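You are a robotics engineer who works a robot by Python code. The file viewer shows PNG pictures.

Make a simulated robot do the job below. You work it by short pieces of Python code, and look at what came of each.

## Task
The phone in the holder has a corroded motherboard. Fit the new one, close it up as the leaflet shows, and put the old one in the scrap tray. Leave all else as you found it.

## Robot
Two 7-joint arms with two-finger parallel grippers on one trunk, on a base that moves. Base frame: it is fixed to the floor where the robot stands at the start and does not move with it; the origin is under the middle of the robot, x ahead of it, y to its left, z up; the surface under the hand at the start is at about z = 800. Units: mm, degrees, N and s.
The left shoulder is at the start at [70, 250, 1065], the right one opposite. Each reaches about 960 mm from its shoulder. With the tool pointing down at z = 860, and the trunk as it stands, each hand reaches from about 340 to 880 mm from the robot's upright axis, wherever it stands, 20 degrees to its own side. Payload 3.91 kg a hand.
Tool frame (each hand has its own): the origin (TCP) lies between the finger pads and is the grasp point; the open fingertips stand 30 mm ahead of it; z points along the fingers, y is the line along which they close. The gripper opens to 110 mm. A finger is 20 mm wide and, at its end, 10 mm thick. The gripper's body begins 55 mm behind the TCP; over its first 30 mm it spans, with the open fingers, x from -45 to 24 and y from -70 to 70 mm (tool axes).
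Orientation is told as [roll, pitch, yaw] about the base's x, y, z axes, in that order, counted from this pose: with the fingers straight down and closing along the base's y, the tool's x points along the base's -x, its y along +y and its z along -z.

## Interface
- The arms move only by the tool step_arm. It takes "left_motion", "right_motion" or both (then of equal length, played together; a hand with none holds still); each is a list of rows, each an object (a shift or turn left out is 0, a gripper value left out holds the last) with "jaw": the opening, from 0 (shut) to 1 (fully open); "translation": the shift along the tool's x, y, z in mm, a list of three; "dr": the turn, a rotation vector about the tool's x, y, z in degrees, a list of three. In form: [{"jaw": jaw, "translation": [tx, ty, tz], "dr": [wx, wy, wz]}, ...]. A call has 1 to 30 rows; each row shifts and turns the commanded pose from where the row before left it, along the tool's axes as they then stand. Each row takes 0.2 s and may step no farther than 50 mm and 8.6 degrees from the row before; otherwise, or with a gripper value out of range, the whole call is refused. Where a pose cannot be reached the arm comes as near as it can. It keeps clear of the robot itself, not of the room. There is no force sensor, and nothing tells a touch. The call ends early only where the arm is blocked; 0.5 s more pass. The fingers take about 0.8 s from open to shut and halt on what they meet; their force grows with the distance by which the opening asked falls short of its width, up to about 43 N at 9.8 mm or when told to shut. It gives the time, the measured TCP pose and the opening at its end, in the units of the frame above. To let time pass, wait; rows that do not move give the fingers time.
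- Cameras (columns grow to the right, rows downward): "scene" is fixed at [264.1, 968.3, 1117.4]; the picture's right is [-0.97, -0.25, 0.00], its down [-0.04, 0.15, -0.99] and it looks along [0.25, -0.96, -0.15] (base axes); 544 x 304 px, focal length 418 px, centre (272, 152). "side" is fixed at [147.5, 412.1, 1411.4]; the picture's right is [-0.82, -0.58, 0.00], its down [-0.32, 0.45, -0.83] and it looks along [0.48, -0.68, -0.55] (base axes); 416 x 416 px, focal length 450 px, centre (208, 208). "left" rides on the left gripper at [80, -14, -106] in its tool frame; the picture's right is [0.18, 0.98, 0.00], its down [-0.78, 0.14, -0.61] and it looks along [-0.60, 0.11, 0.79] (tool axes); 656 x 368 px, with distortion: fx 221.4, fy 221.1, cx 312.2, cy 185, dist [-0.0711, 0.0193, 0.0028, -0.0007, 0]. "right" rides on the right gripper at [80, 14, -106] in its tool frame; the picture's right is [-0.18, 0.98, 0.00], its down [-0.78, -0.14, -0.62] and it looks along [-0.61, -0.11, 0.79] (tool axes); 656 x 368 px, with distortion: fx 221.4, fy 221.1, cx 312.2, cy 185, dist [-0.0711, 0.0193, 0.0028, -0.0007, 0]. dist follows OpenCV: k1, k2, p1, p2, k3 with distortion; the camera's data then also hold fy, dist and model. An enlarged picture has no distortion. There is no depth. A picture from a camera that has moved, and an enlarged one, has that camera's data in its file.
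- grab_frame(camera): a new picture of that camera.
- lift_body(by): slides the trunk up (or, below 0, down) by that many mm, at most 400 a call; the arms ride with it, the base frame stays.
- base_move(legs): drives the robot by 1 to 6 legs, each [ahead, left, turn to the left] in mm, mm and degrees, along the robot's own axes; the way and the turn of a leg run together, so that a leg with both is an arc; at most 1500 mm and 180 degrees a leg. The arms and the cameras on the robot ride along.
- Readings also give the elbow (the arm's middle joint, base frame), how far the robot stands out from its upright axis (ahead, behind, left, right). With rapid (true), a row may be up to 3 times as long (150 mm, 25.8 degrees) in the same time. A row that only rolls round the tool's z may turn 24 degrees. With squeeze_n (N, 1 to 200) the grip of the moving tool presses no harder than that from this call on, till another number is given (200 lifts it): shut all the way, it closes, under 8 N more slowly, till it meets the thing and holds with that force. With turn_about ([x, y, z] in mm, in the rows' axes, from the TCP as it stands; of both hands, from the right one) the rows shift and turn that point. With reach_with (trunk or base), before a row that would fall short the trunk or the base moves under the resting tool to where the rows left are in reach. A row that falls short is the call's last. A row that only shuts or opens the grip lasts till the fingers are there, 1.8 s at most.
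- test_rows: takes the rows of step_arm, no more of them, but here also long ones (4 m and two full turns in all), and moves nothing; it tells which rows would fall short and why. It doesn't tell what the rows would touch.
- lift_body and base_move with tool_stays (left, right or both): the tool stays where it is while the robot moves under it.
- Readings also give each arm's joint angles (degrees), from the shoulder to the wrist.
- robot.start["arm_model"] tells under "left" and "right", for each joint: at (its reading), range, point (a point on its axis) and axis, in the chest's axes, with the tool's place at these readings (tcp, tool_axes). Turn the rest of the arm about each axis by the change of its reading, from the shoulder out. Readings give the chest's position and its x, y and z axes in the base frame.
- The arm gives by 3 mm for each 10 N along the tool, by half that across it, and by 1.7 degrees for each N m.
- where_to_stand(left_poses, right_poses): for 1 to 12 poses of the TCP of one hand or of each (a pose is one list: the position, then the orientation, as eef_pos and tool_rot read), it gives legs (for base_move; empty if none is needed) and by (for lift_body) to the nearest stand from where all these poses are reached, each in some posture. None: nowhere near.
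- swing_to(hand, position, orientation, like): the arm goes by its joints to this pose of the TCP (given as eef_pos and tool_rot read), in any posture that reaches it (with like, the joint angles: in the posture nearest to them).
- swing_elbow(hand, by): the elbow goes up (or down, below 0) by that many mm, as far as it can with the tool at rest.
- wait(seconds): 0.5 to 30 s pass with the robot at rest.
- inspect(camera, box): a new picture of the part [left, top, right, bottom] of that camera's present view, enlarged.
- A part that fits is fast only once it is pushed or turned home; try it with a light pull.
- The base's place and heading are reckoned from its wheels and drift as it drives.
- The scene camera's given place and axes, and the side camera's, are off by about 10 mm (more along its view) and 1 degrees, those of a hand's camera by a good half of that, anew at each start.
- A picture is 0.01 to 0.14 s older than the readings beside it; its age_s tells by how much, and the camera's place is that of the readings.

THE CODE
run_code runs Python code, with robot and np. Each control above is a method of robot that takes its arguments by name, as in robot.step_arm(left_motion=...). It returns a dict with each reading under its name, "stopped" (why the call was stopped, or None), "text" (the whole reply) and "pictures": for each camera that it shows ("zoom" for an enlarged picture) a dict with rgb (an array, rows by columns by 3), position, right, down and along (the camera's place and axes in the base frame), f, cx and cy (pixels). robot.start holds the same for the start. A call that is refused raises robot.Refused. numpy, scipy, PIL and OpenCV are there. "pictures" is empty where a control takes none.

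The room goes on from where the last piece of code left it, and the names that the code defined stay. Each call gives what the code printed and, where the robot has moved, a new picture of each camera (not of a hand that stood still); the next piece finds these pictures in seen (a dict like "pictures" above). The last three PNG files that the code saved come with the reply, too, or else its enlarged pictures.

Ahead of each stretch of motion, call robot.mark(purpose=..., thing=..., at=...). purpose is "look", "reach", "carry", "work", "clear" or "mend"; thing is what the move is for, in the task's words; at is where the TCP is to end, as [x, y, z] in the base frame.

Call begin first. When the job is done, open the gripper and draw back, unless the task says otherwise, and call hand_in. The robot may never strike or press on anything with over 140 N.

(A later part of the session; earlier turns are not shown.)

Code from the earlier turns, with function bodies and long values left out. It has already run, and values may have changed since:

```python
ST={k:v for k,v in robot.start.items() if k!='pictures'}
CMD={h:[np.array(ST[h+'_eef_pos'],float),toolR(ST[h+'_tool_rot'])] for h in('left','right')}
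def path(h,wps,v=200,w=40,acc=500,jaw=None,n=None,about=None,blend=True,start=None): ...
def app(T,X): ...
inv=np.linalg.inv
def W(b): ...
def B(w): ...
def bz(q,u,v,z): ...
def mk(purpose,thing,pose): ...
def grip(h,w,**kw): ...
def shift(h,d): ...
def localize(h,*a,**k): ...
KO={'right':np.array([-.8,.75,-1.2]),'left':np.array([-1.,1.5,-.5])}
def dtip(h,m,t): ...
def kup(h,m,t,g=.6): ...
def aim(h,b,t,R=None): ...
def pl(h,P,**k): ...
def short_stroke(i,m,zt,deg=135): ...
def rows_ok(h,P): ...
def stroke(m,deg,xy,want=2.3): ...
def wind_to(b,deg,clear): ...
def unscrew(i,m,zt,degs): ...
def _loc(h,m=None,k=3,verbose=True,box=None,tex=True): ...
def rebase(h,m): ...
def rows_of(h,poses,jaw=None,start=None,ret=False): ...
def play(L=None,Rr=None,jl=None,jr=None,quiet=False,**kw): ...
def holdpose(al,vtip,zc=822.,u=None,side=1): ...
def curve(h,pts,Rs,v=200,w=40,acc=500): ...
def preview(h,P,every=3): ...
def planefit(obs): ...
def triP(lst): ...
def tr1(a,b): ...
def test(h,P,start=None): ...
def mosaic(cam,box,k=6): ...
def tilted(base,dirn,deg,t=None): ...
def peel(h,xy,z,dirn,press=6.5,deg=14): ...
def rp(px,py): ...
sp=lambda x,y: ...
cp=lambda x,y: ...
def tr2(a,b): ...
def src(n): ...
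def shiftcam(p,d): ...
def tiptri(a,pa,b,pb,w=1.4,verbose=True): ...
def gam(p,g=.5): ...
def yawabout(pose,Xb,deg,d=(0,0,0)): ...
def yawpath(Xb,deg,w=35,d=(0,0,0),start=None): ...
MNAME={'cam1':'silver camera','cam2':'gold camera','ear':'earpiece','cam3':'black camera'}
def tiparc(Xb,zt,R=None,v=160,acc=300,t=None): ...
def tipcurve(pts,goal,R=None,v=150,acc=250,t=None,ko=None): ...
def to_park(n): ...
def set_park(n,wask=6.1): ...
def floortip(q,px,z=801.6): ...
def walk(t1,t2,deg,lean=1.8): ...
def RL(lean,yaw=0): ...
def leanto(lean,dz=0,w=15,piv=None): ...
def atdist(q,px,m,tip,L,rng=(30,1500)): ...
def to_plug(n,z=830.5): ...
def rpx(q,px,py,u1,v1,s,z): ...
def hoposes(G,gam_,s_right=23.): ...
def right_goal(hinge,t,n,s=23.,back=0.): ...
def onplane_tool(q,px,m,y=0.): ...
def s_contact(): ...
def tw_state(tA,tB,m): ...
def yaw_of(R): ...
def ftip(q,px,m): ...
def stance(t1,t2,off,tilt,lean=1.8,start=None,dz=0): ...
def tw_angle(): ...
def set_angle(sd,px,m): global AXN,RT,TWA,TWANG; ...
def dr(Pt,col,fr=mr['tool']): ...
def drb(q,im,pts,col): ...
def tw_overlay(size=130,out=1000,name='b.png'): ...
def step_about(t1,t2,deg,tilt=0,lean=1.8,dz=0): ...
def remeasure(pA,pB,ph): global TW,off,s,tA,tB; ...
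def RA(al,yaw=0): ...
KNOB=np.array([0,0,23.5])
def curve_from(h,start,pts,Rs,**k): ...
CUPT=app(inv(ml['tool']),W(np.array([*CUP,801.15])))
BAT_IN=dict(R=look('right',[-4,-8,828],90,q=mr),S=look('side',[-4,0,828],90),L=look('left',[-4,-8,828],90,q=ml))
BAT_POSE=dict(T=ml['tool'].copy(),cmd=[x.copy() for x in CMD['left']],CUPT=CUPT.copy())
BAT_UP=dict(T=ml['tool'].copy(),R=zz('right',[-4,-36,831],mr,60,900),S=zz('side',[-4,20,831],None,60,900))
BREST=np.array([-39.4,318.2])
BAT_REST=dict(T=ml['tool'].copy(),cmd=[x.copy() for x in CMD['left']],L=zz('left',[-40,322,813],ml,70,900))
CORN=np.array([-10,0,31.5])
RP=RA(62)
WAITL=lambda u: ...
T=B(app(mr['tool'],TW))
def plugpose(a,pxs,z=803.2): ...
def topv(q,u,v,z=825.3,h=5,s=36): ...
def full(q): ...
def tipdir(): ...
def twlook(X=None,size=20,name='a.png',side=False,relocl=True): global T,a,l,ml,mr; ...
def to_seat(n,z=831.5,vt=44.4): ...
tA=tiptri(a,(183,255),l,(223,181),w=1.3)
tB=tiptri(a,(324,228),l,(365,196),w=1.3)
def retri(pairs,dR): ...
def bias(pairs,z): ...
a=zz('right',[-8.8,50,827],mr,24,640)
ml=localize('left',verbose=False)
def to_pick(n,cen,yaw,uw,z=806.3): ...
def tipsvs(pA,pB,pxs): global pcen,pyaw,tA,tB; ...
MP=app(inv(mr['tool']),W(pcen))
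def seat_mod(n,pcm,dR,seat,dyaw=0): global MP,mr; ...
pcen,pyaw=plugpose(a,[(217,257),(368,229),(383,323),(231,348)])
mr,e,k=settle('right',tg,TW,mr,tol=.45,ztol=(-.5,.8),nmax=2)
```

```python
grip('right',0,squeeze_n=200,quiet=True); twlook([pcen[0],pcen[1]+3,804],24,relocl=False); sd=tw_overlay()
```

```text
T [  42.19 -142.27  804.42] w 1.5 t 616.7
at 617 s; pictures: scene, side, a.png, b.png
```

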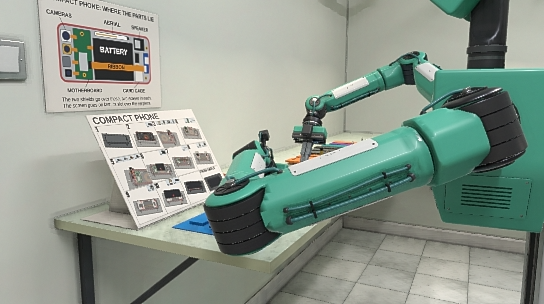

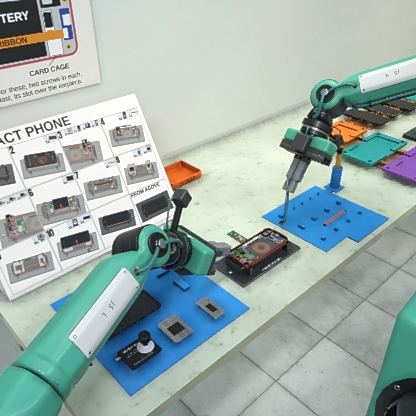

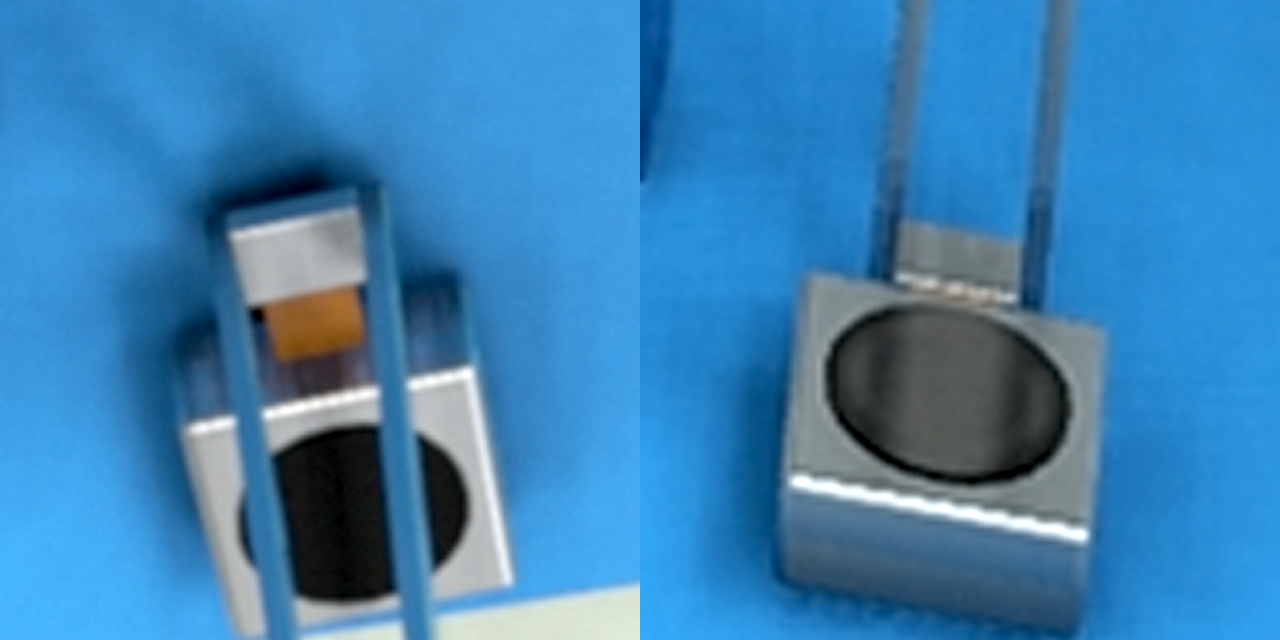

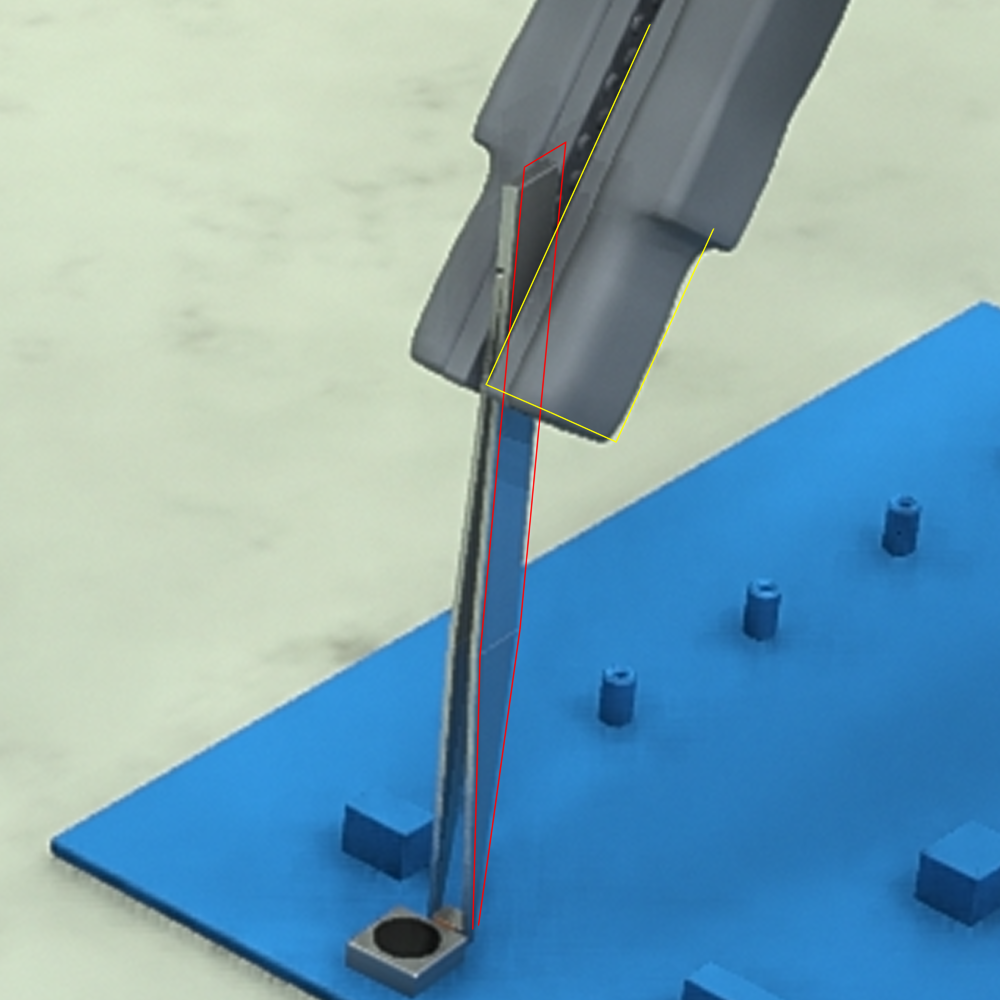

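```python
rel=tipsvs((215,215),(370,185),[(229,233),(358,207),(369,283),(245,307)])
TW=app(inv(mr['tool']),W((tA+tB)/2)); print(TW.round(2)); TW[1]=-.2; set_angle(sd,(509,185),mr)
to_seat('cam1',830.8,44.6)
```

```text
[[44.97, -143.14, 803.13], [40.13, -143.37, 803.13], [40.1, -139.81, 803.13], [44.82, -139.62, 803.13]] centre [  42.5  -141.49  803.13] yaw 2.6 1.5
[(2.87, -0.47), (-2.97, -0.44)] 3.1
s 24.0 gap 4.8 N 0.378 w 3.1 pad-tips [-0.7 -0.2 84.7]
[48.91 -0.6  99.31]
heel [-24.5   0.    6. ] L 118.7 angle 36.1 s 23.0 axis x -1.5
[[41.0, -141.0, 805.0], [42.0, -141.0, 816.0], [41.0, -140.0, 833.0], [37.0, -122.0, 846.0], [31.0, -98.0, 846.0], [26.0, -73.0, 846.0], [21.0, -49.0, 846.0], [18.0, -24.0, 846.0], [17.0, 1.0, 846.0], [18.0, 25.0, 846.0], [18.0, 42.0, 845.0], [18.0, 45.0, 835.0], [18.0, 45.0, 831.0]]
every row is in reach
right loc n 11 3 18 med 0.05 0.11 0.25 sd 0.1 B [ 16.36  25.36 940.14] -cmd [-1.28  0.41  0.23] [-0.39  0.27  0.37]
T [ 15.95  44.49 831.11] w 1.5 t 619.6
[-0.25  0.09]
at 620 s; pictures: scene, right, side, a.png
```

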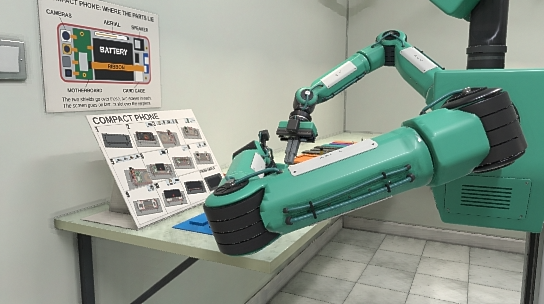

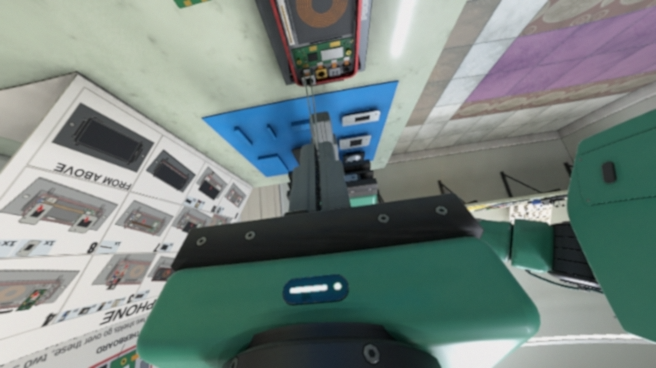

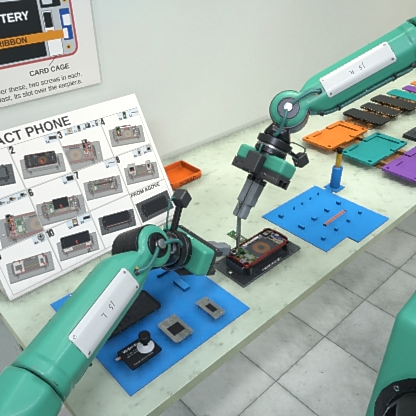

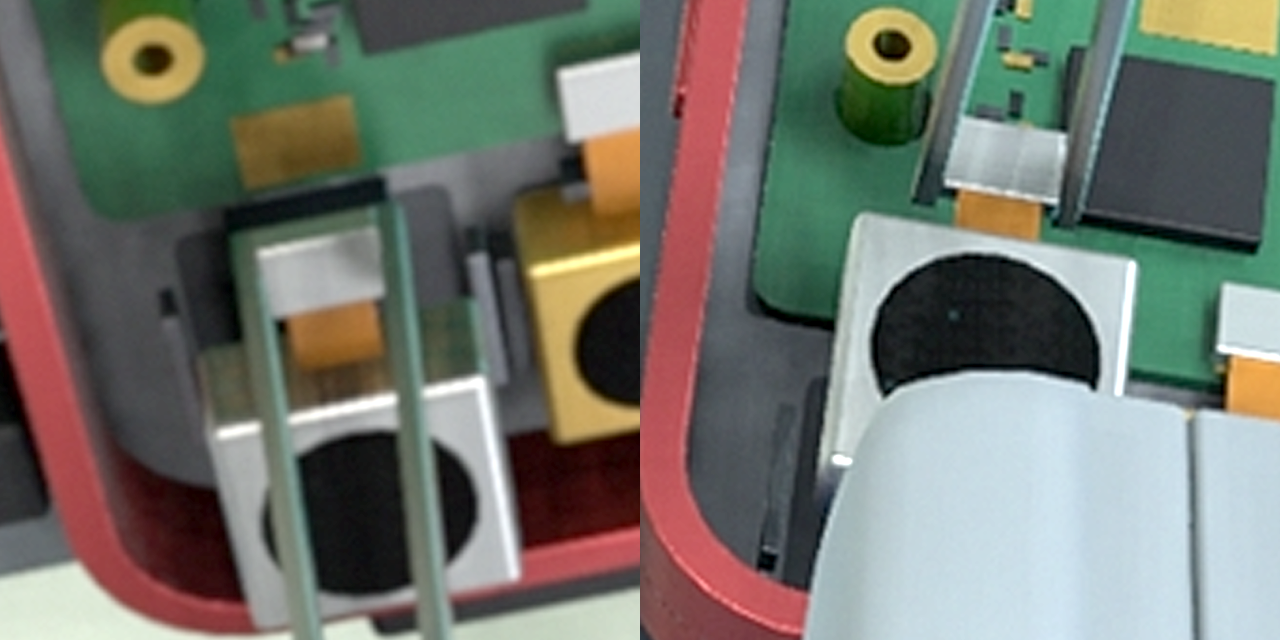

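```python
dR=bias([((558,70),(584,284)),((567,141),(576,353))],826.5); dR2=bias([((153,59),(251,45))],829.4)
sk=np.array([bz(a,*p,825.35) for p in [(231,119),(351,95),(361,163),(245,188)]]); print(sk.round(2),sk.mean(0))
dR=(dR+dR2)/2
c=retri([((257,250),(322,116)),((378,226),(430,134)),((385,293),(417,203)),((269,317),(304,184))],dR)-dR; print(c.round(2),c.mean(0).round(2)); pcm=c.mean(0)
c=retri([((210,432),(220,211)),((484,375),(497,259)),((254,627),(186,463))],dR)-dR; print(c.round(2),c[:2].mean(0).round(2), np.degrees(np.arctan2((c[0]-c[1])[1],(c[0]-c[1])[0])))
print(bz(a,521,579,c[:,2].mean()))
for p in [(169,320),(190,400),(478,255),(500,383)]: print(p,bz(a,*p,825.6).round(2))
print(bz(a,153,59,829.4))
```

```text
bias [-0.12  0.08  0.  ]
bias [-0.02  0.31  0.  ]
[[ 19.29  43.85 825.37]
 [ 14.44  43.89 825.37]
 [ 14.56  47.27 825.38]
 [ 19.34  47.32 825.38]] [ 16.90805413  45.58248592 825.37528065]
[[ 18.6   42.37 833.42]
 [ 13.98  42.37 833.44]
 [ 14.21  45.77 833.39]
 [ 18.86  45.79 833.39]] [ 16.41  44.08 833.41]
[[ 22.11  49.06 835.26]
 [ 10.91  49.05 835.18]
 [ 22.24  60.62 834.92]] [ 16.51  49.05 835.22] 0.03575263422664394
[ 10.85522902  60.60860227 835.14923759]
(169, 320) [ 23.61  52.96 825.63]
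(190, 400) [ 23.58  57.44 825.63]
(478, 255) [ 10.55  52.86 825.63]
(500, 383) [ 10.54  59.93 825.63]
[ 21.38174784  36.41582149 829.42066643]
at 620 s; pictures: none, as the robot has not moved
```

```python
dR=np.zeros(3); seat_mod('cam1',pcm,dR,np.array([16.97,45.45]))
```

```text
right loc n 10 3 19 med 0.06 0.12 0.26 sd 0.09 B [ 17.68  26.23 936.17] -cmd [-0.16 -0.06 -0.25] [-0.38  0.27  0.34]
right loc n 10 3 19 med 0.05 0.11 0.22 sd 0.09 B [ 17.51  26.17 936.36] -cmd [ 0.26 -0.44 -0.3 ] [-0.38  0.27  0.34]
right loc n 11 3 19 med 0.06 0.1 0.24 sd 0.09 B [ 16.82  27.16 936.39] -cmd [-0.12  0.25 -0.37] [-0.39  0.25  0.36]
[ 0.04 -0.43  0.14] 2
right loc n 10 3 19 med 0.05 0.1 0.22 sd 0.1 B [ 17.63  26.76 934.46] -cmd [ 0.68  0.14 -0.34] [-0.36  0.22  0.34]
T [ 17.33  45.95 825.44] w 1.5 t 622.0
[ 17.78927903  45.53015028 827.74137779] [ 0.83273663  0.04121263 -0.00389315]
at 622 s; pictures: scene, right, side, a.png
```

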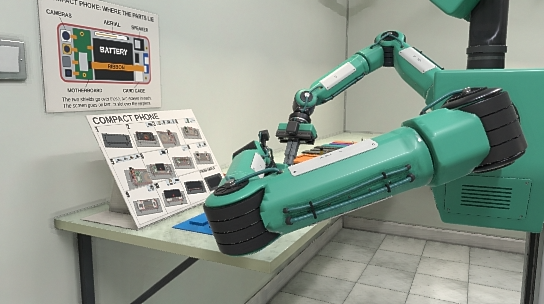

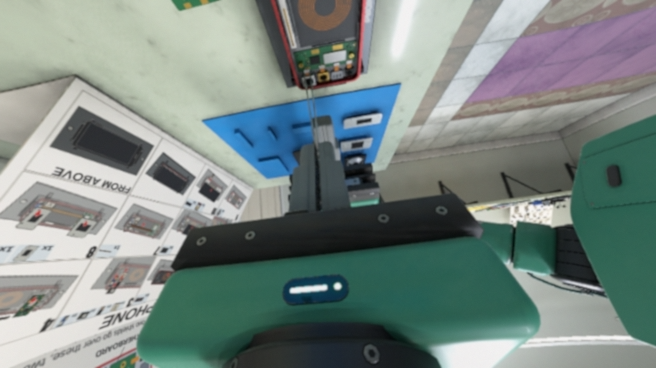

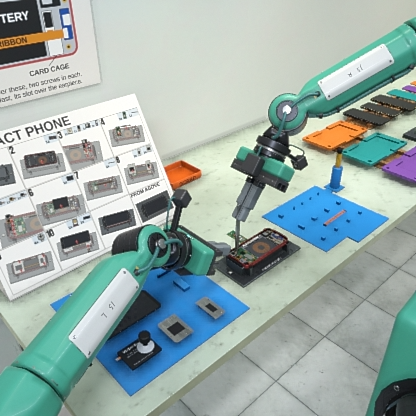

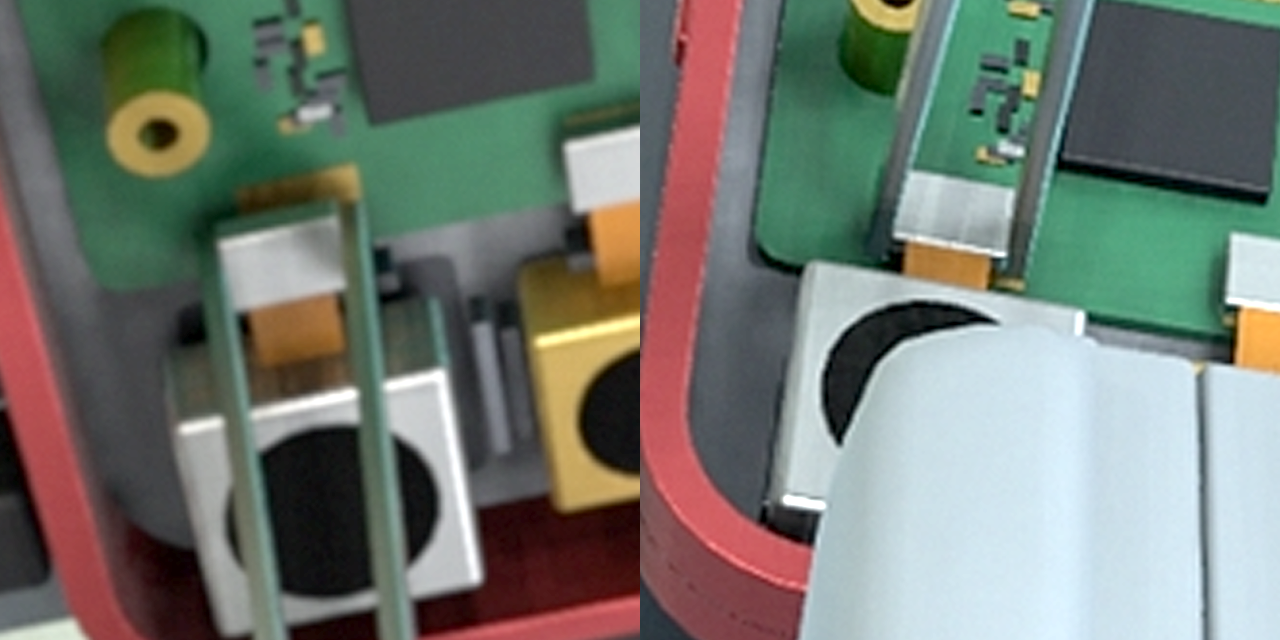

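```python
kup('left',ml,CORN,.6); print(KO['left'])
g1=aim('left',[12.5,61,838],CORN,RP); g2=aim('left',[12.5,58.3,832.3],CORN,RP)
PL=path('left',[g1,g2],v=40,acc=80); gr=shift('right',[-.7,0,.1])
mk('reach',MNAME['cam1'],g2); play(PL,[gr],quiet=True); twlook([16,52,827.5],30); print(B(app(ml['tool'],CORN)),B(app(mr['tool'],MP))+dR)
```

```text
[0.04463752 0.55525616 0.20218659]
right loc n 10 3 17 med 0.07 0.1 0.21 sd 0.12 B [ 17.38  26.87 934.46] -cmd [ 1.14  0.23 -0.48] [-0.37  0.28  0.36]
T [ 16.96  46.03 825.43] w 1.5 t 623.9
[ 12.97673903  58.39263421 833.01490989] [ 17.42069783  45.61104914 827.73507389]
at 624 s; pictures: scene, left, side, a.png
```

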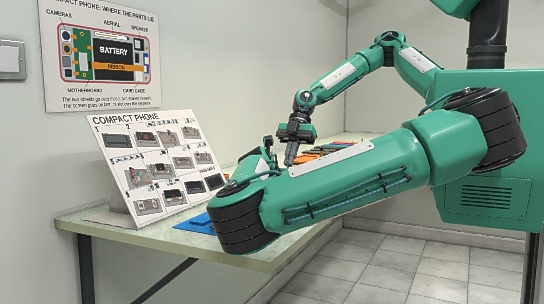

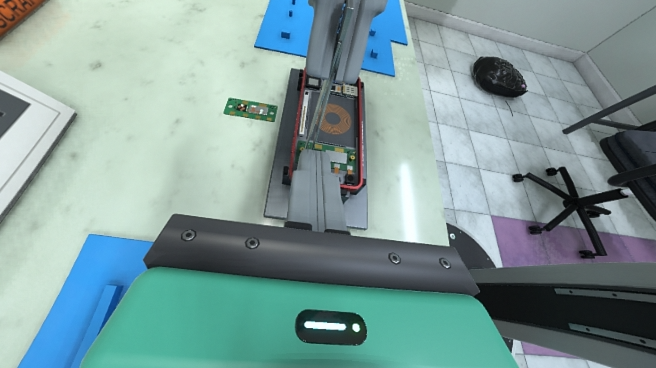

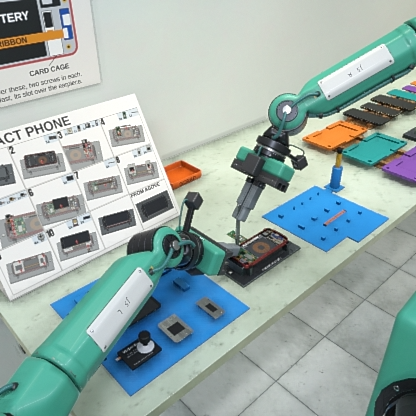

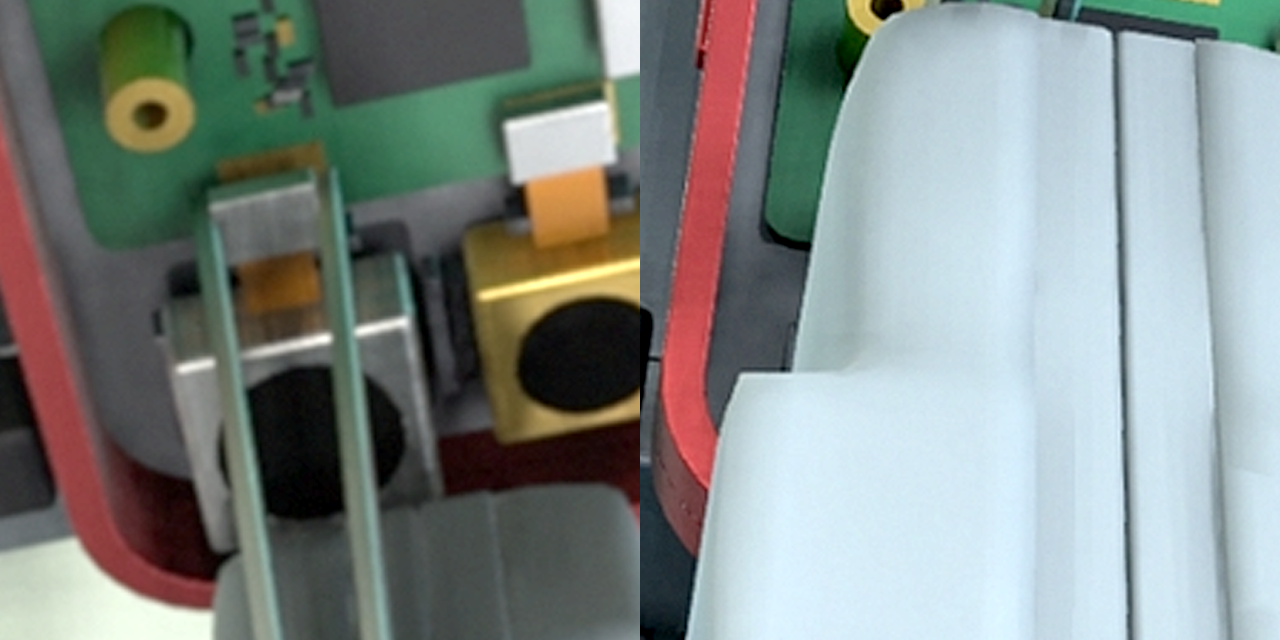

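```python
for p in [(174,372),(412,317),(443,495),(211,552)]: print(p,bz(a,*p,829.5).round(2))
for p in [(158,334),(157,312),(434,278),(448,390)]: print(p,bz(a,*p,825.6).round(2))
print(bz(a,149,115,829.4))
for p in [(474,296),(500,443),(503,122),(515,183)]: print(p,bz(a,*p,828.45 if p[1]>250 else 826.5).round(2))
```

```text
(174, 372) [ 23.05  51.18 829.53]
(412, 317) [ 11.7   50.76 829.53]
(443, 495) [ 11.68  62.41 829.53]
(211, 552) [ 23.41  63.17 829.54]
(158, 334) [ 23.73  52.86 825.63]
(157, 312) [ 23.53  51.53 825.63]
(434, 278) [ 10.46  52.86 825.63]
(448, 390) [ 10.67  60.   825.63]
[ 21.42032995  36.5670462  829.42074924]
(474, 296) [  8.73  51.38 828.48]
(500, 443) [  8.56  60.91 828.48]
(503, 122) [  6.28  43.75 826.52]
(515, 183) [  6.12  47.31 826.53]
at 624 s; pictures: none, as the robot has not moved
```

```python
gr=shift('right',[-.3,-.15,0]); mk('carry',MNAME['cam1'],gr); pl('right',[gr]); twlook([16,52,827.5],30,relocl=False); print(B(app(mr['tool'],MP))+dR)
```

```text
right loc n 11 3 17 med 0.06 0.06 0.29 sd 0.1 B [ 16.73  27.46 934.51] -cmd [ 0.78  0.95 -0.45] [-0.46  0.22  0.35]
T [ 16.42  46.46 825.46] w 1.5 t 624.5
[ 16.87989578  46.04698016 827.76357546]
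at 624 s; pictures: scene, side, a.png
```

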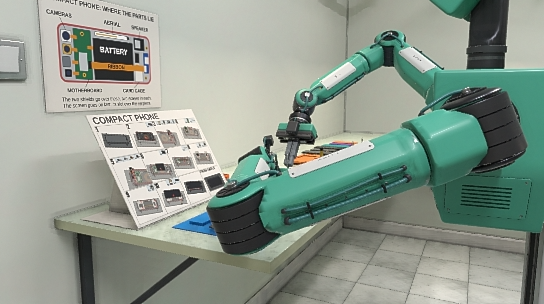

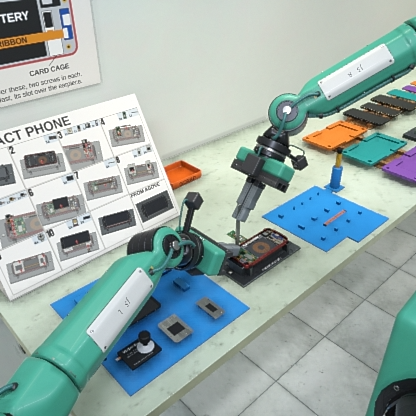

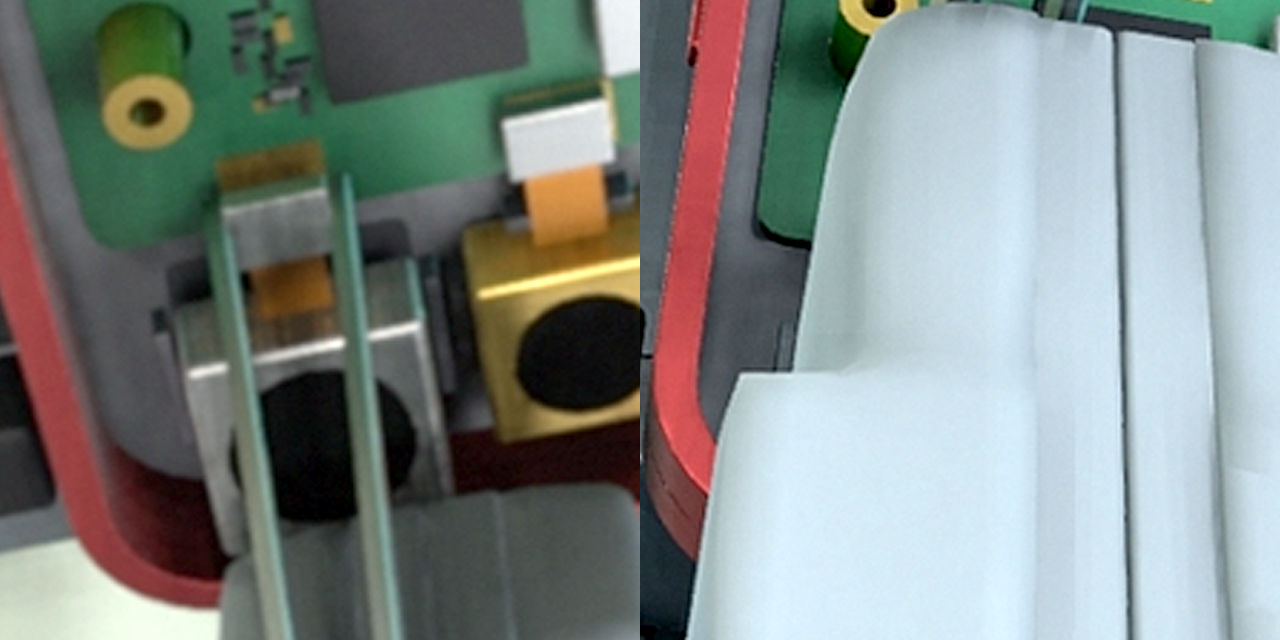

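```python
ml=localize('left',verbose=False); kup('left',ml,CORN,.8); print(KO['left'])
g2=aim('left',[12.8,57.1,827.3],CORN,RP)
mk('work',MNAME['cam1'],g2); pl('left',path('left',[g2],v=7,acc=40)); twlook([16,52,827.5],30,name='b.png'); print(B(app(ml['tool'],CORN)),B(app(mr['tool'],MP))+dR)
if B(app(ml['tool'],CORN))[2]<829.7:
    grip('right',0,squeeze_n=3,quiet=True); twlook([16,52,827.5],30); print(B(app(ml['tool'],CORN)))
```

```text
[0.09677516 0.73043303 0.73392525]
right loc n 11 3 15 med 0.06 0.08 0.24 sd 0.11 B [ 16.45  27.22 934.43] -cmd [ 0.51  0.72 -0.53] [-0.5   0.2   0.36]
T [ 16.2   46.13 825.36] w 1.5 t 625.7
[ 12.96705294  57.67000768 829.27731244] [ 16.65649866  45.71981379 827.66349802]
right loc n 11 3 15 med 0.06 0.1 0.21 sd 0.09 B [ 15.76  27.17 934.56] -cmd [-0.19  0.67 -0.4 ] [-0.61  0.1   0.3 ]
T [ 15.71  45.88 825.45] w 2.5 t 626.5
[ 13.03883689  57.38035764 828.75726008]
at 627 s; pictures: scene, left, side, b.png, a.png
```

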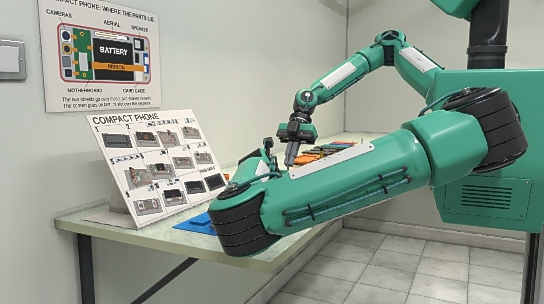

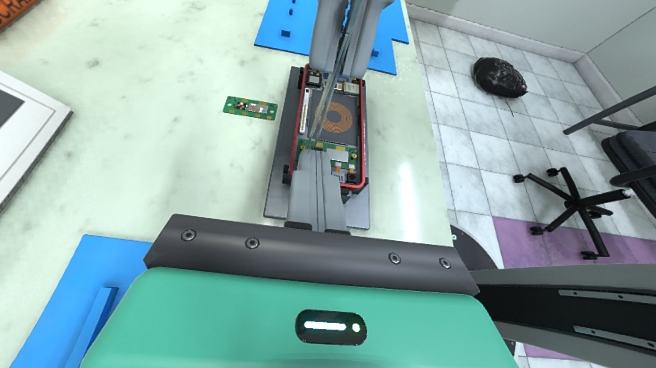

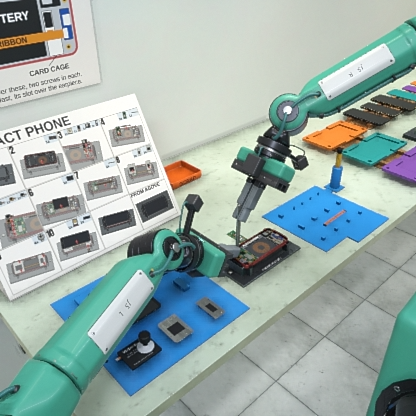

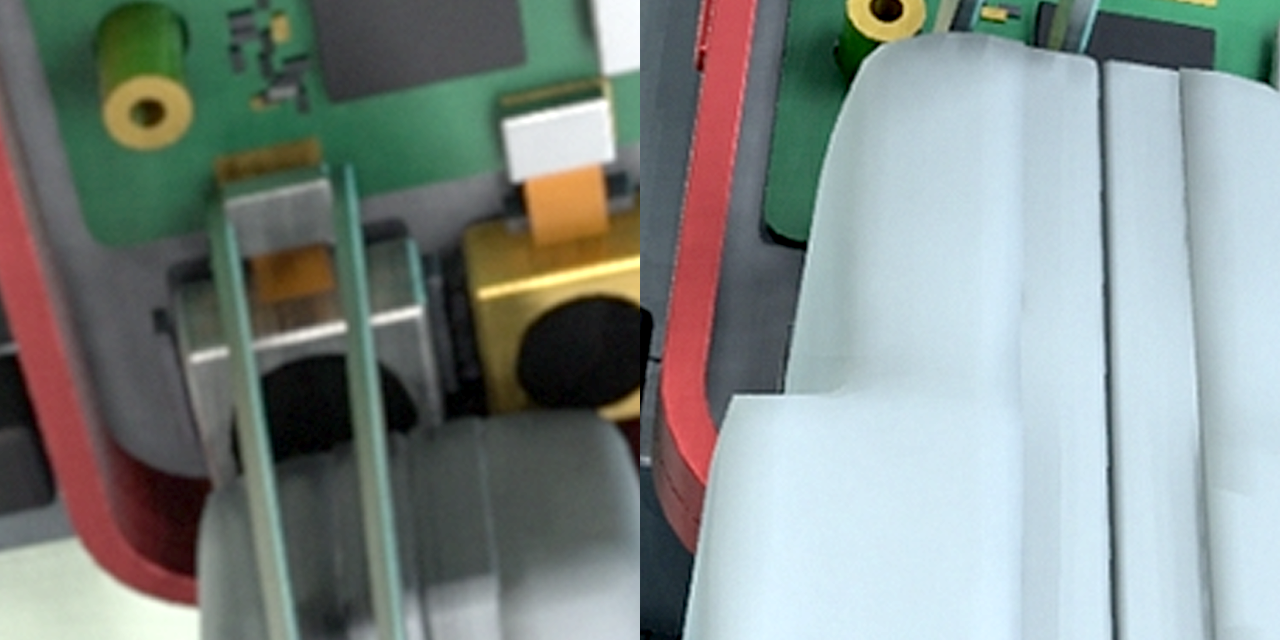

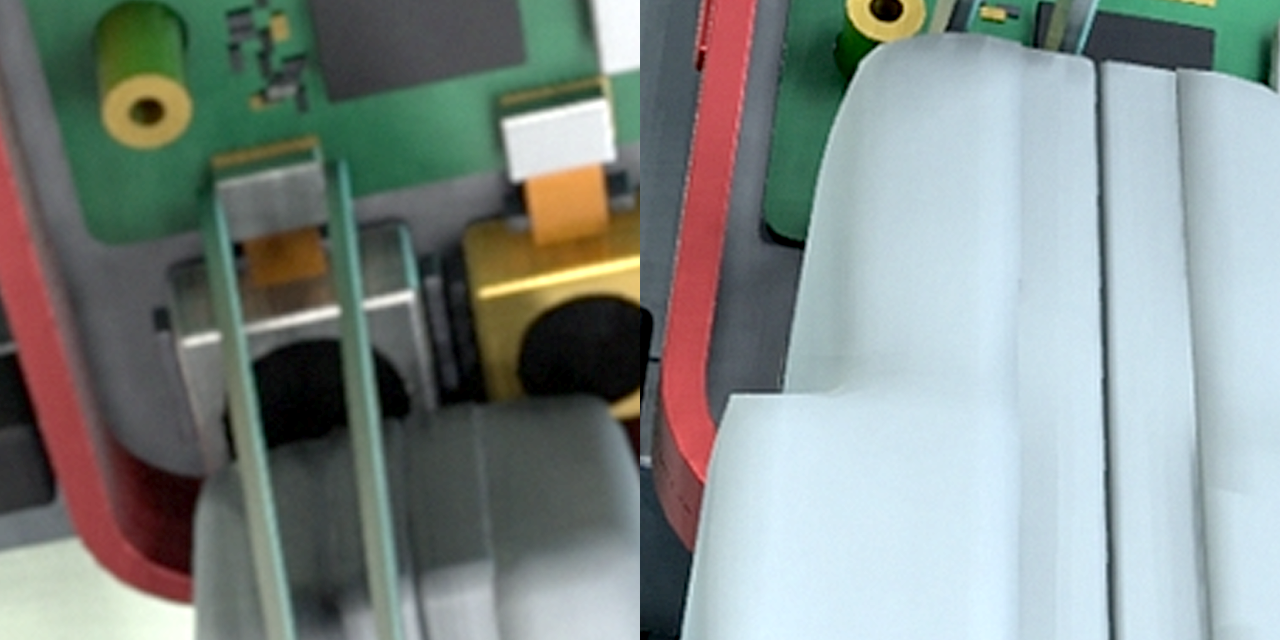

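```python
print([(bz(a,*p,826.5)).round(2) for p in [(218,183),(320,162),(327,223),(230,242)]], dtip('right',mr,TW))
g=shift('right',[.6,0,3.2]); mk('clear',MNAME['cam1'],g)
pl('right',path('right',[g],v=5,acc=30),jr=0,squeeze_n=4); twlook([16,52,827.5],30,relocl=False); print(dtip('right',mr,TW))
```

```text
[array([ 19.3 ,  43.91, 826.52]), array([ 14.6 ,  43.9 , 826.52]), array([ 14.84,  47.41, 826.53]), array([ 19.37,  47.38, 826.53])] [-0.47440231 -0.49206793 -0.61002332]
right loc n 11 3 16 med 0.06 0.1 0.22 sd 0.12 B [ 16.66  27.32 938.07] -cmd [ 0.11  0.84 -0.11] [-0.64  0.18  0.33]
T [ 16.44  45.98 828.95] w 1.9 t 627.7
[-0.33786579 -0.36846337 -0.32764359]
at 628 s; pictures: scene, right, side, a.png
```

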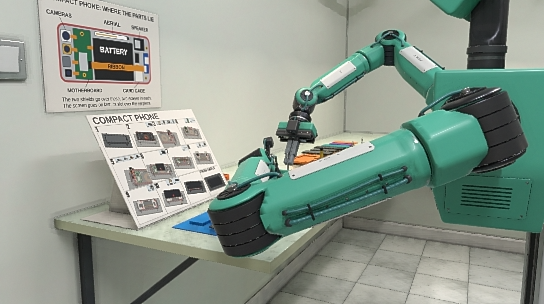

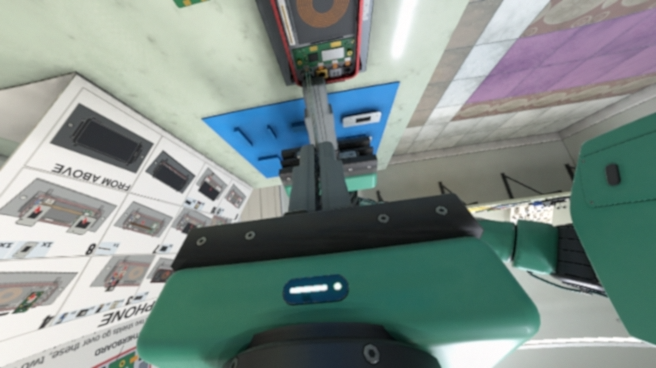

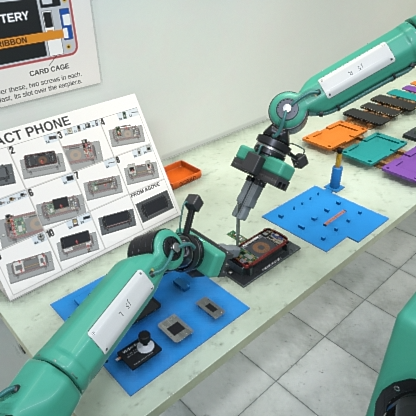

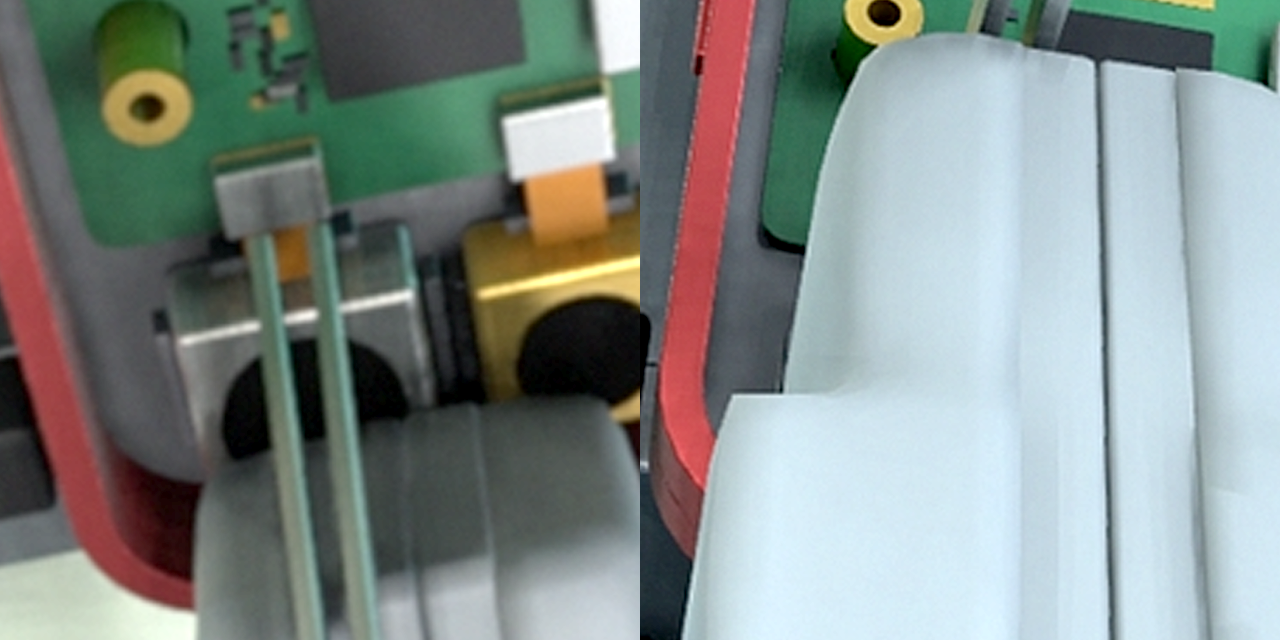

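```python
g=shift('right',[.55,-.45,-4.4]); mk('work',MNAME['cam1'],shift('right',[.5,-.4,-8]))
pl('right',path('right',[g],v=6,acc=30)); grip('right',0,squeeze_n=2,quiet=True); twlook([16,52,827.5],30,name='b.png',relocl=False); print(dtip('right',mr,TW))
dz=(826.75-4.6)-T[2]; d=dtip('right',mr,TW)[2]; dz-=max(0,1.9-d); print(dz)
if abs(T[0]-17)<1 and abs(T[1]-45.6)<1.1:
    g=shift('right',[0,0,max(dz,-5)]); pl('right',path('right',[g],v=5,acc=30)); grip('right',0,squeeze_n=200,quiet=True); twlook([16,52,827.5],30,relocl=False); print(dtip('right',mr,TW))
```

```text
right loc n 10 3 15 med 0.06 0.09 0.21 sd 0.1 B [ 16.69  25.63 935.5 ] -cmd [-0.35 -0.4   1.76] [-0.38  0.1   0.29]
T [ 16.65  44.77 826.47] w 2.5 t 629.2
[-0.63220073 -1.13305966  1.62518815]
-4.591331775980757
T [ 17.13  44.88 820.95] w 1.1 t 631.3
[-0.1502078  -1.06202853  0.68979288]
at 631 s; pictures: scene, right, side, b.png, a.png
```

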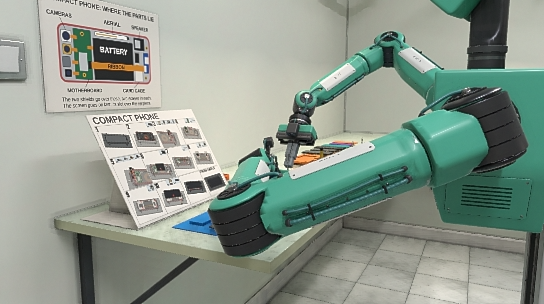

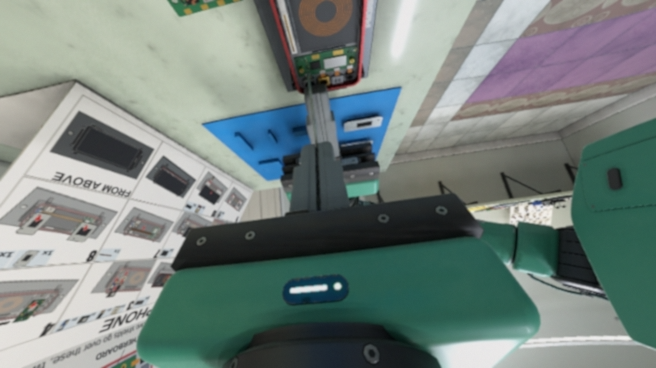

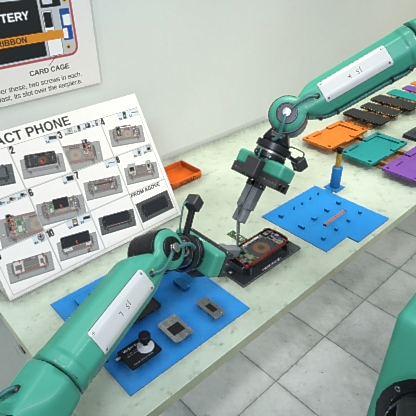

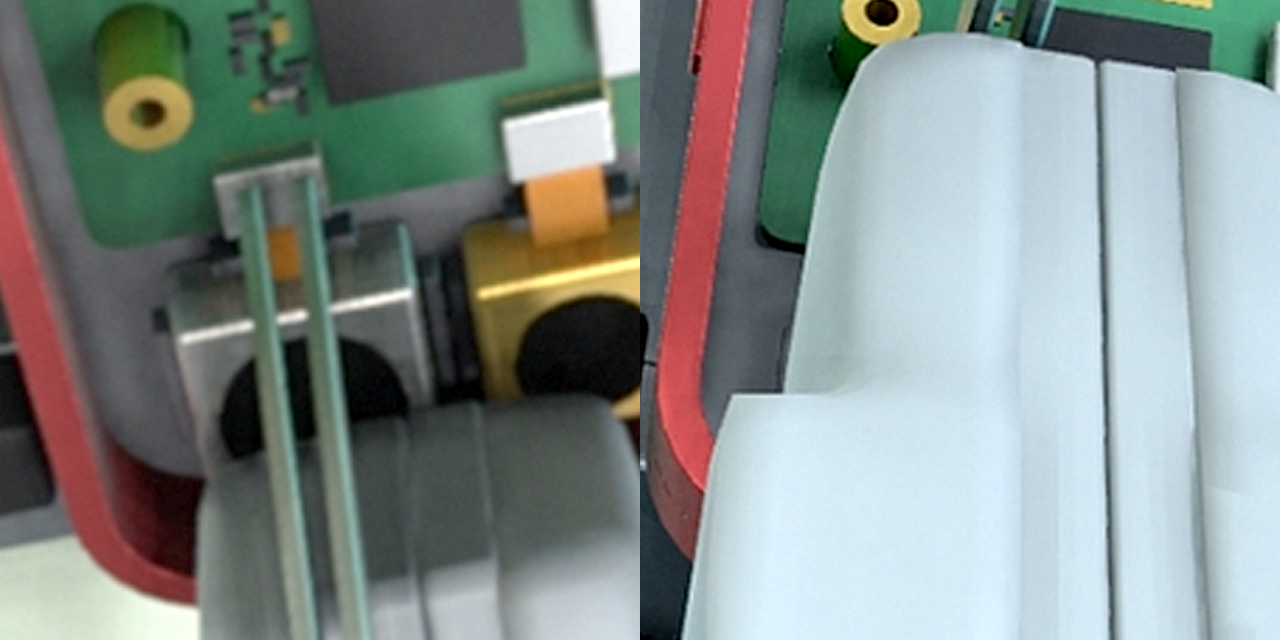

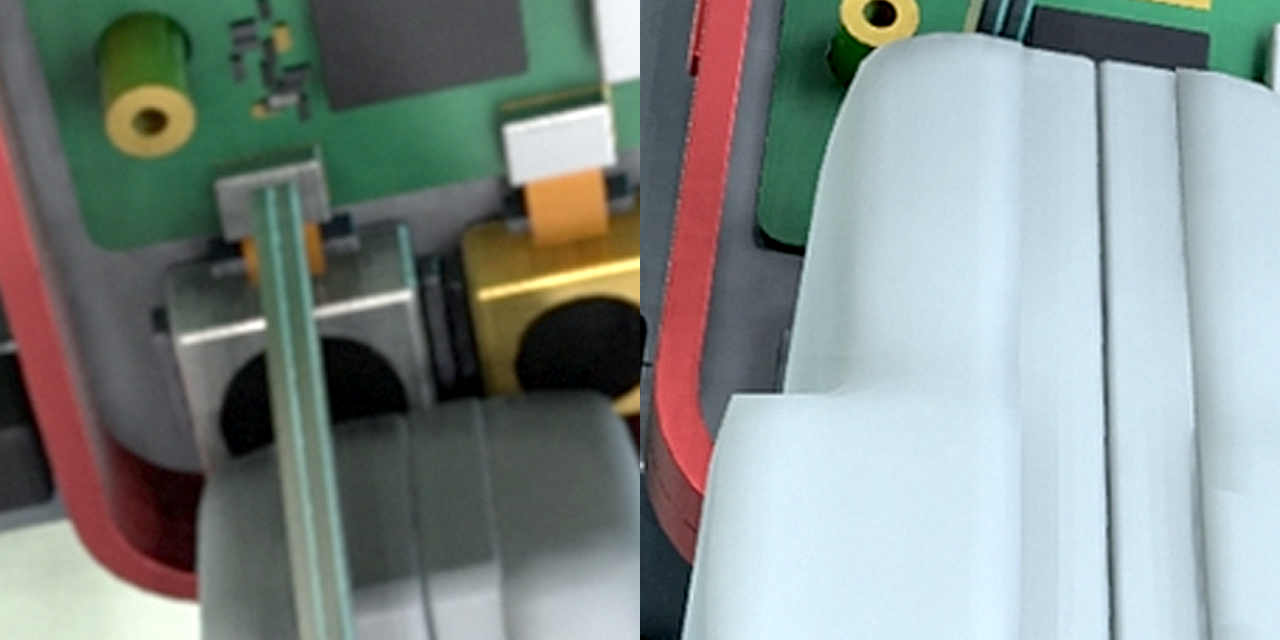

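```python
g=shift('right',[0,.2,-1.8]); mk('work',MNAME['cam1'],g); pl('right',path('right',[g],v=6,acc=30)); twlook([16,52,827.5],30,relocl=False); print(dtip('right',mr,TW))
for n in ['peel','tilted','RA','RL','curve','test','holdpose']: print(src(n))
print(BAT_REST.keys() if hasattr(BAT_REST,'keys') else BAT_REST, type(BAT_POSE), type(BAT_IN), type(BAT_UP), CUPT, KNOB, BREST)
```

```text
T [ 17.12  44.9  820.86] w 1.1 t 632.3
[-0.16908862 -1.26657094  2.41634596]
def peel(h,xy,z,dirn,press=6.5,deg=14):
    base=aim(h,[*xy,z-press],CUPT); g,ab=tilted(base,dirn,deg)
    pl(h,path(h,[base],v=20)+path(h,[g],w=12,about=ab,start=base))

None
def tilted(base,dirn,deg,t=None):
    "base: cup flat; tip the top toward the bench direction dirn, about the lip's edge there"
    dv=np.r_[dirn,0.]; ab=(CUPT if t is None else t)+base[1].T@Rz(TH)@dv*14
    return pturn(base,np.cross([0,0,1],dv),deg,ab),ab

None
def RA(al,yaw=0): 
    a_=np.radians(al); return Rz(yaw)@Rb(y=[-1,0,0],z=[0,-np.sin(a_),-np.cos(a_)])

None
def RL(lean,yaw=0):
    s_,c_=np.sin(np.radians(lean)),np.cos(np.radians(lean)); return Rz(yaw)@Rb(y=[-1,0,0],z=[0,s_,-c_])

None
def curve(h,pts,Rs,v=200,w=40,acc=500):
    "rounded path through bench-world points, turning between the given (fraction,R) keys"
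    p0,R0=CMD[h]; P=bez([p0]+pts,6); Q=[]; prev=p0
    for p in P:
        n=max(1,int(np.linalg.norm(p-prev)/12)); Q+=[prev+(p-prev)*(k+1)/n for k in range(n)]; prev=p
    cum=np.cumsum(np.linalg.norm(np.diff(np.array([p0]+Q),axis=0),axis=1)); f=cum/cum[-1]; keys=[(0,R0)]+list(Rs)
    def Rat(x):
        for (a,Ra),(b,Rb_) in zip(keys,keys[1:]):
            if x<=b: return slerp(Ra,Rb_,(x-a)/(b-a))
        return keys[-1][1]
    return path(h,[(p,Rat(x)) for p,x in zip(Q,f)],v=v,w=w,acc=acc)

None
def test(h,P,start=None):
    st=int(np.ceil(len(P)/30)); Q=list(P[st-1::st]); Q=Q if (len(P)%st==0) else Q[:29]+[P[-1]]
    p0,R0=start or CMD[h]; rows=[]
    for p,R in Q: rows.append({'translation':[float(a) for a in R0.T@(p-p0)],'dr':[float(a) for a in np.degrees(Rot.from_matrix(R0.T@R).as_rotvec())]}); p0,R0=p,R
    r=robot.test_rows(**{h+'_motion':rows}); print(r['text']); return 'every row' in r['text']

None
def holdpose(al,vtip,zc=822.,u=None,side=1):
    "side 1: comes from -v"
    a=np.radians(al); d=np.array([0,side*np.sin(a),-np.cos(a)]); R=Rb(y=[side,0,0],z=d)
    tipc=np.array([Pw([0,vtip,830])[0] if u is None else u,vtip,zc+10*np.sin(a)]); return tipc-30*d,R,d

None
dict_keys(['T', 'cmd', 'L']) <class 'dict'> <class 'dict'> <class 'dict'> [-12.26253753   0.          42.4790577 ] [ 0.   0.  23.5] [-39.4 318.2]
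at 632 s; pictures: scene, side, a.png
```

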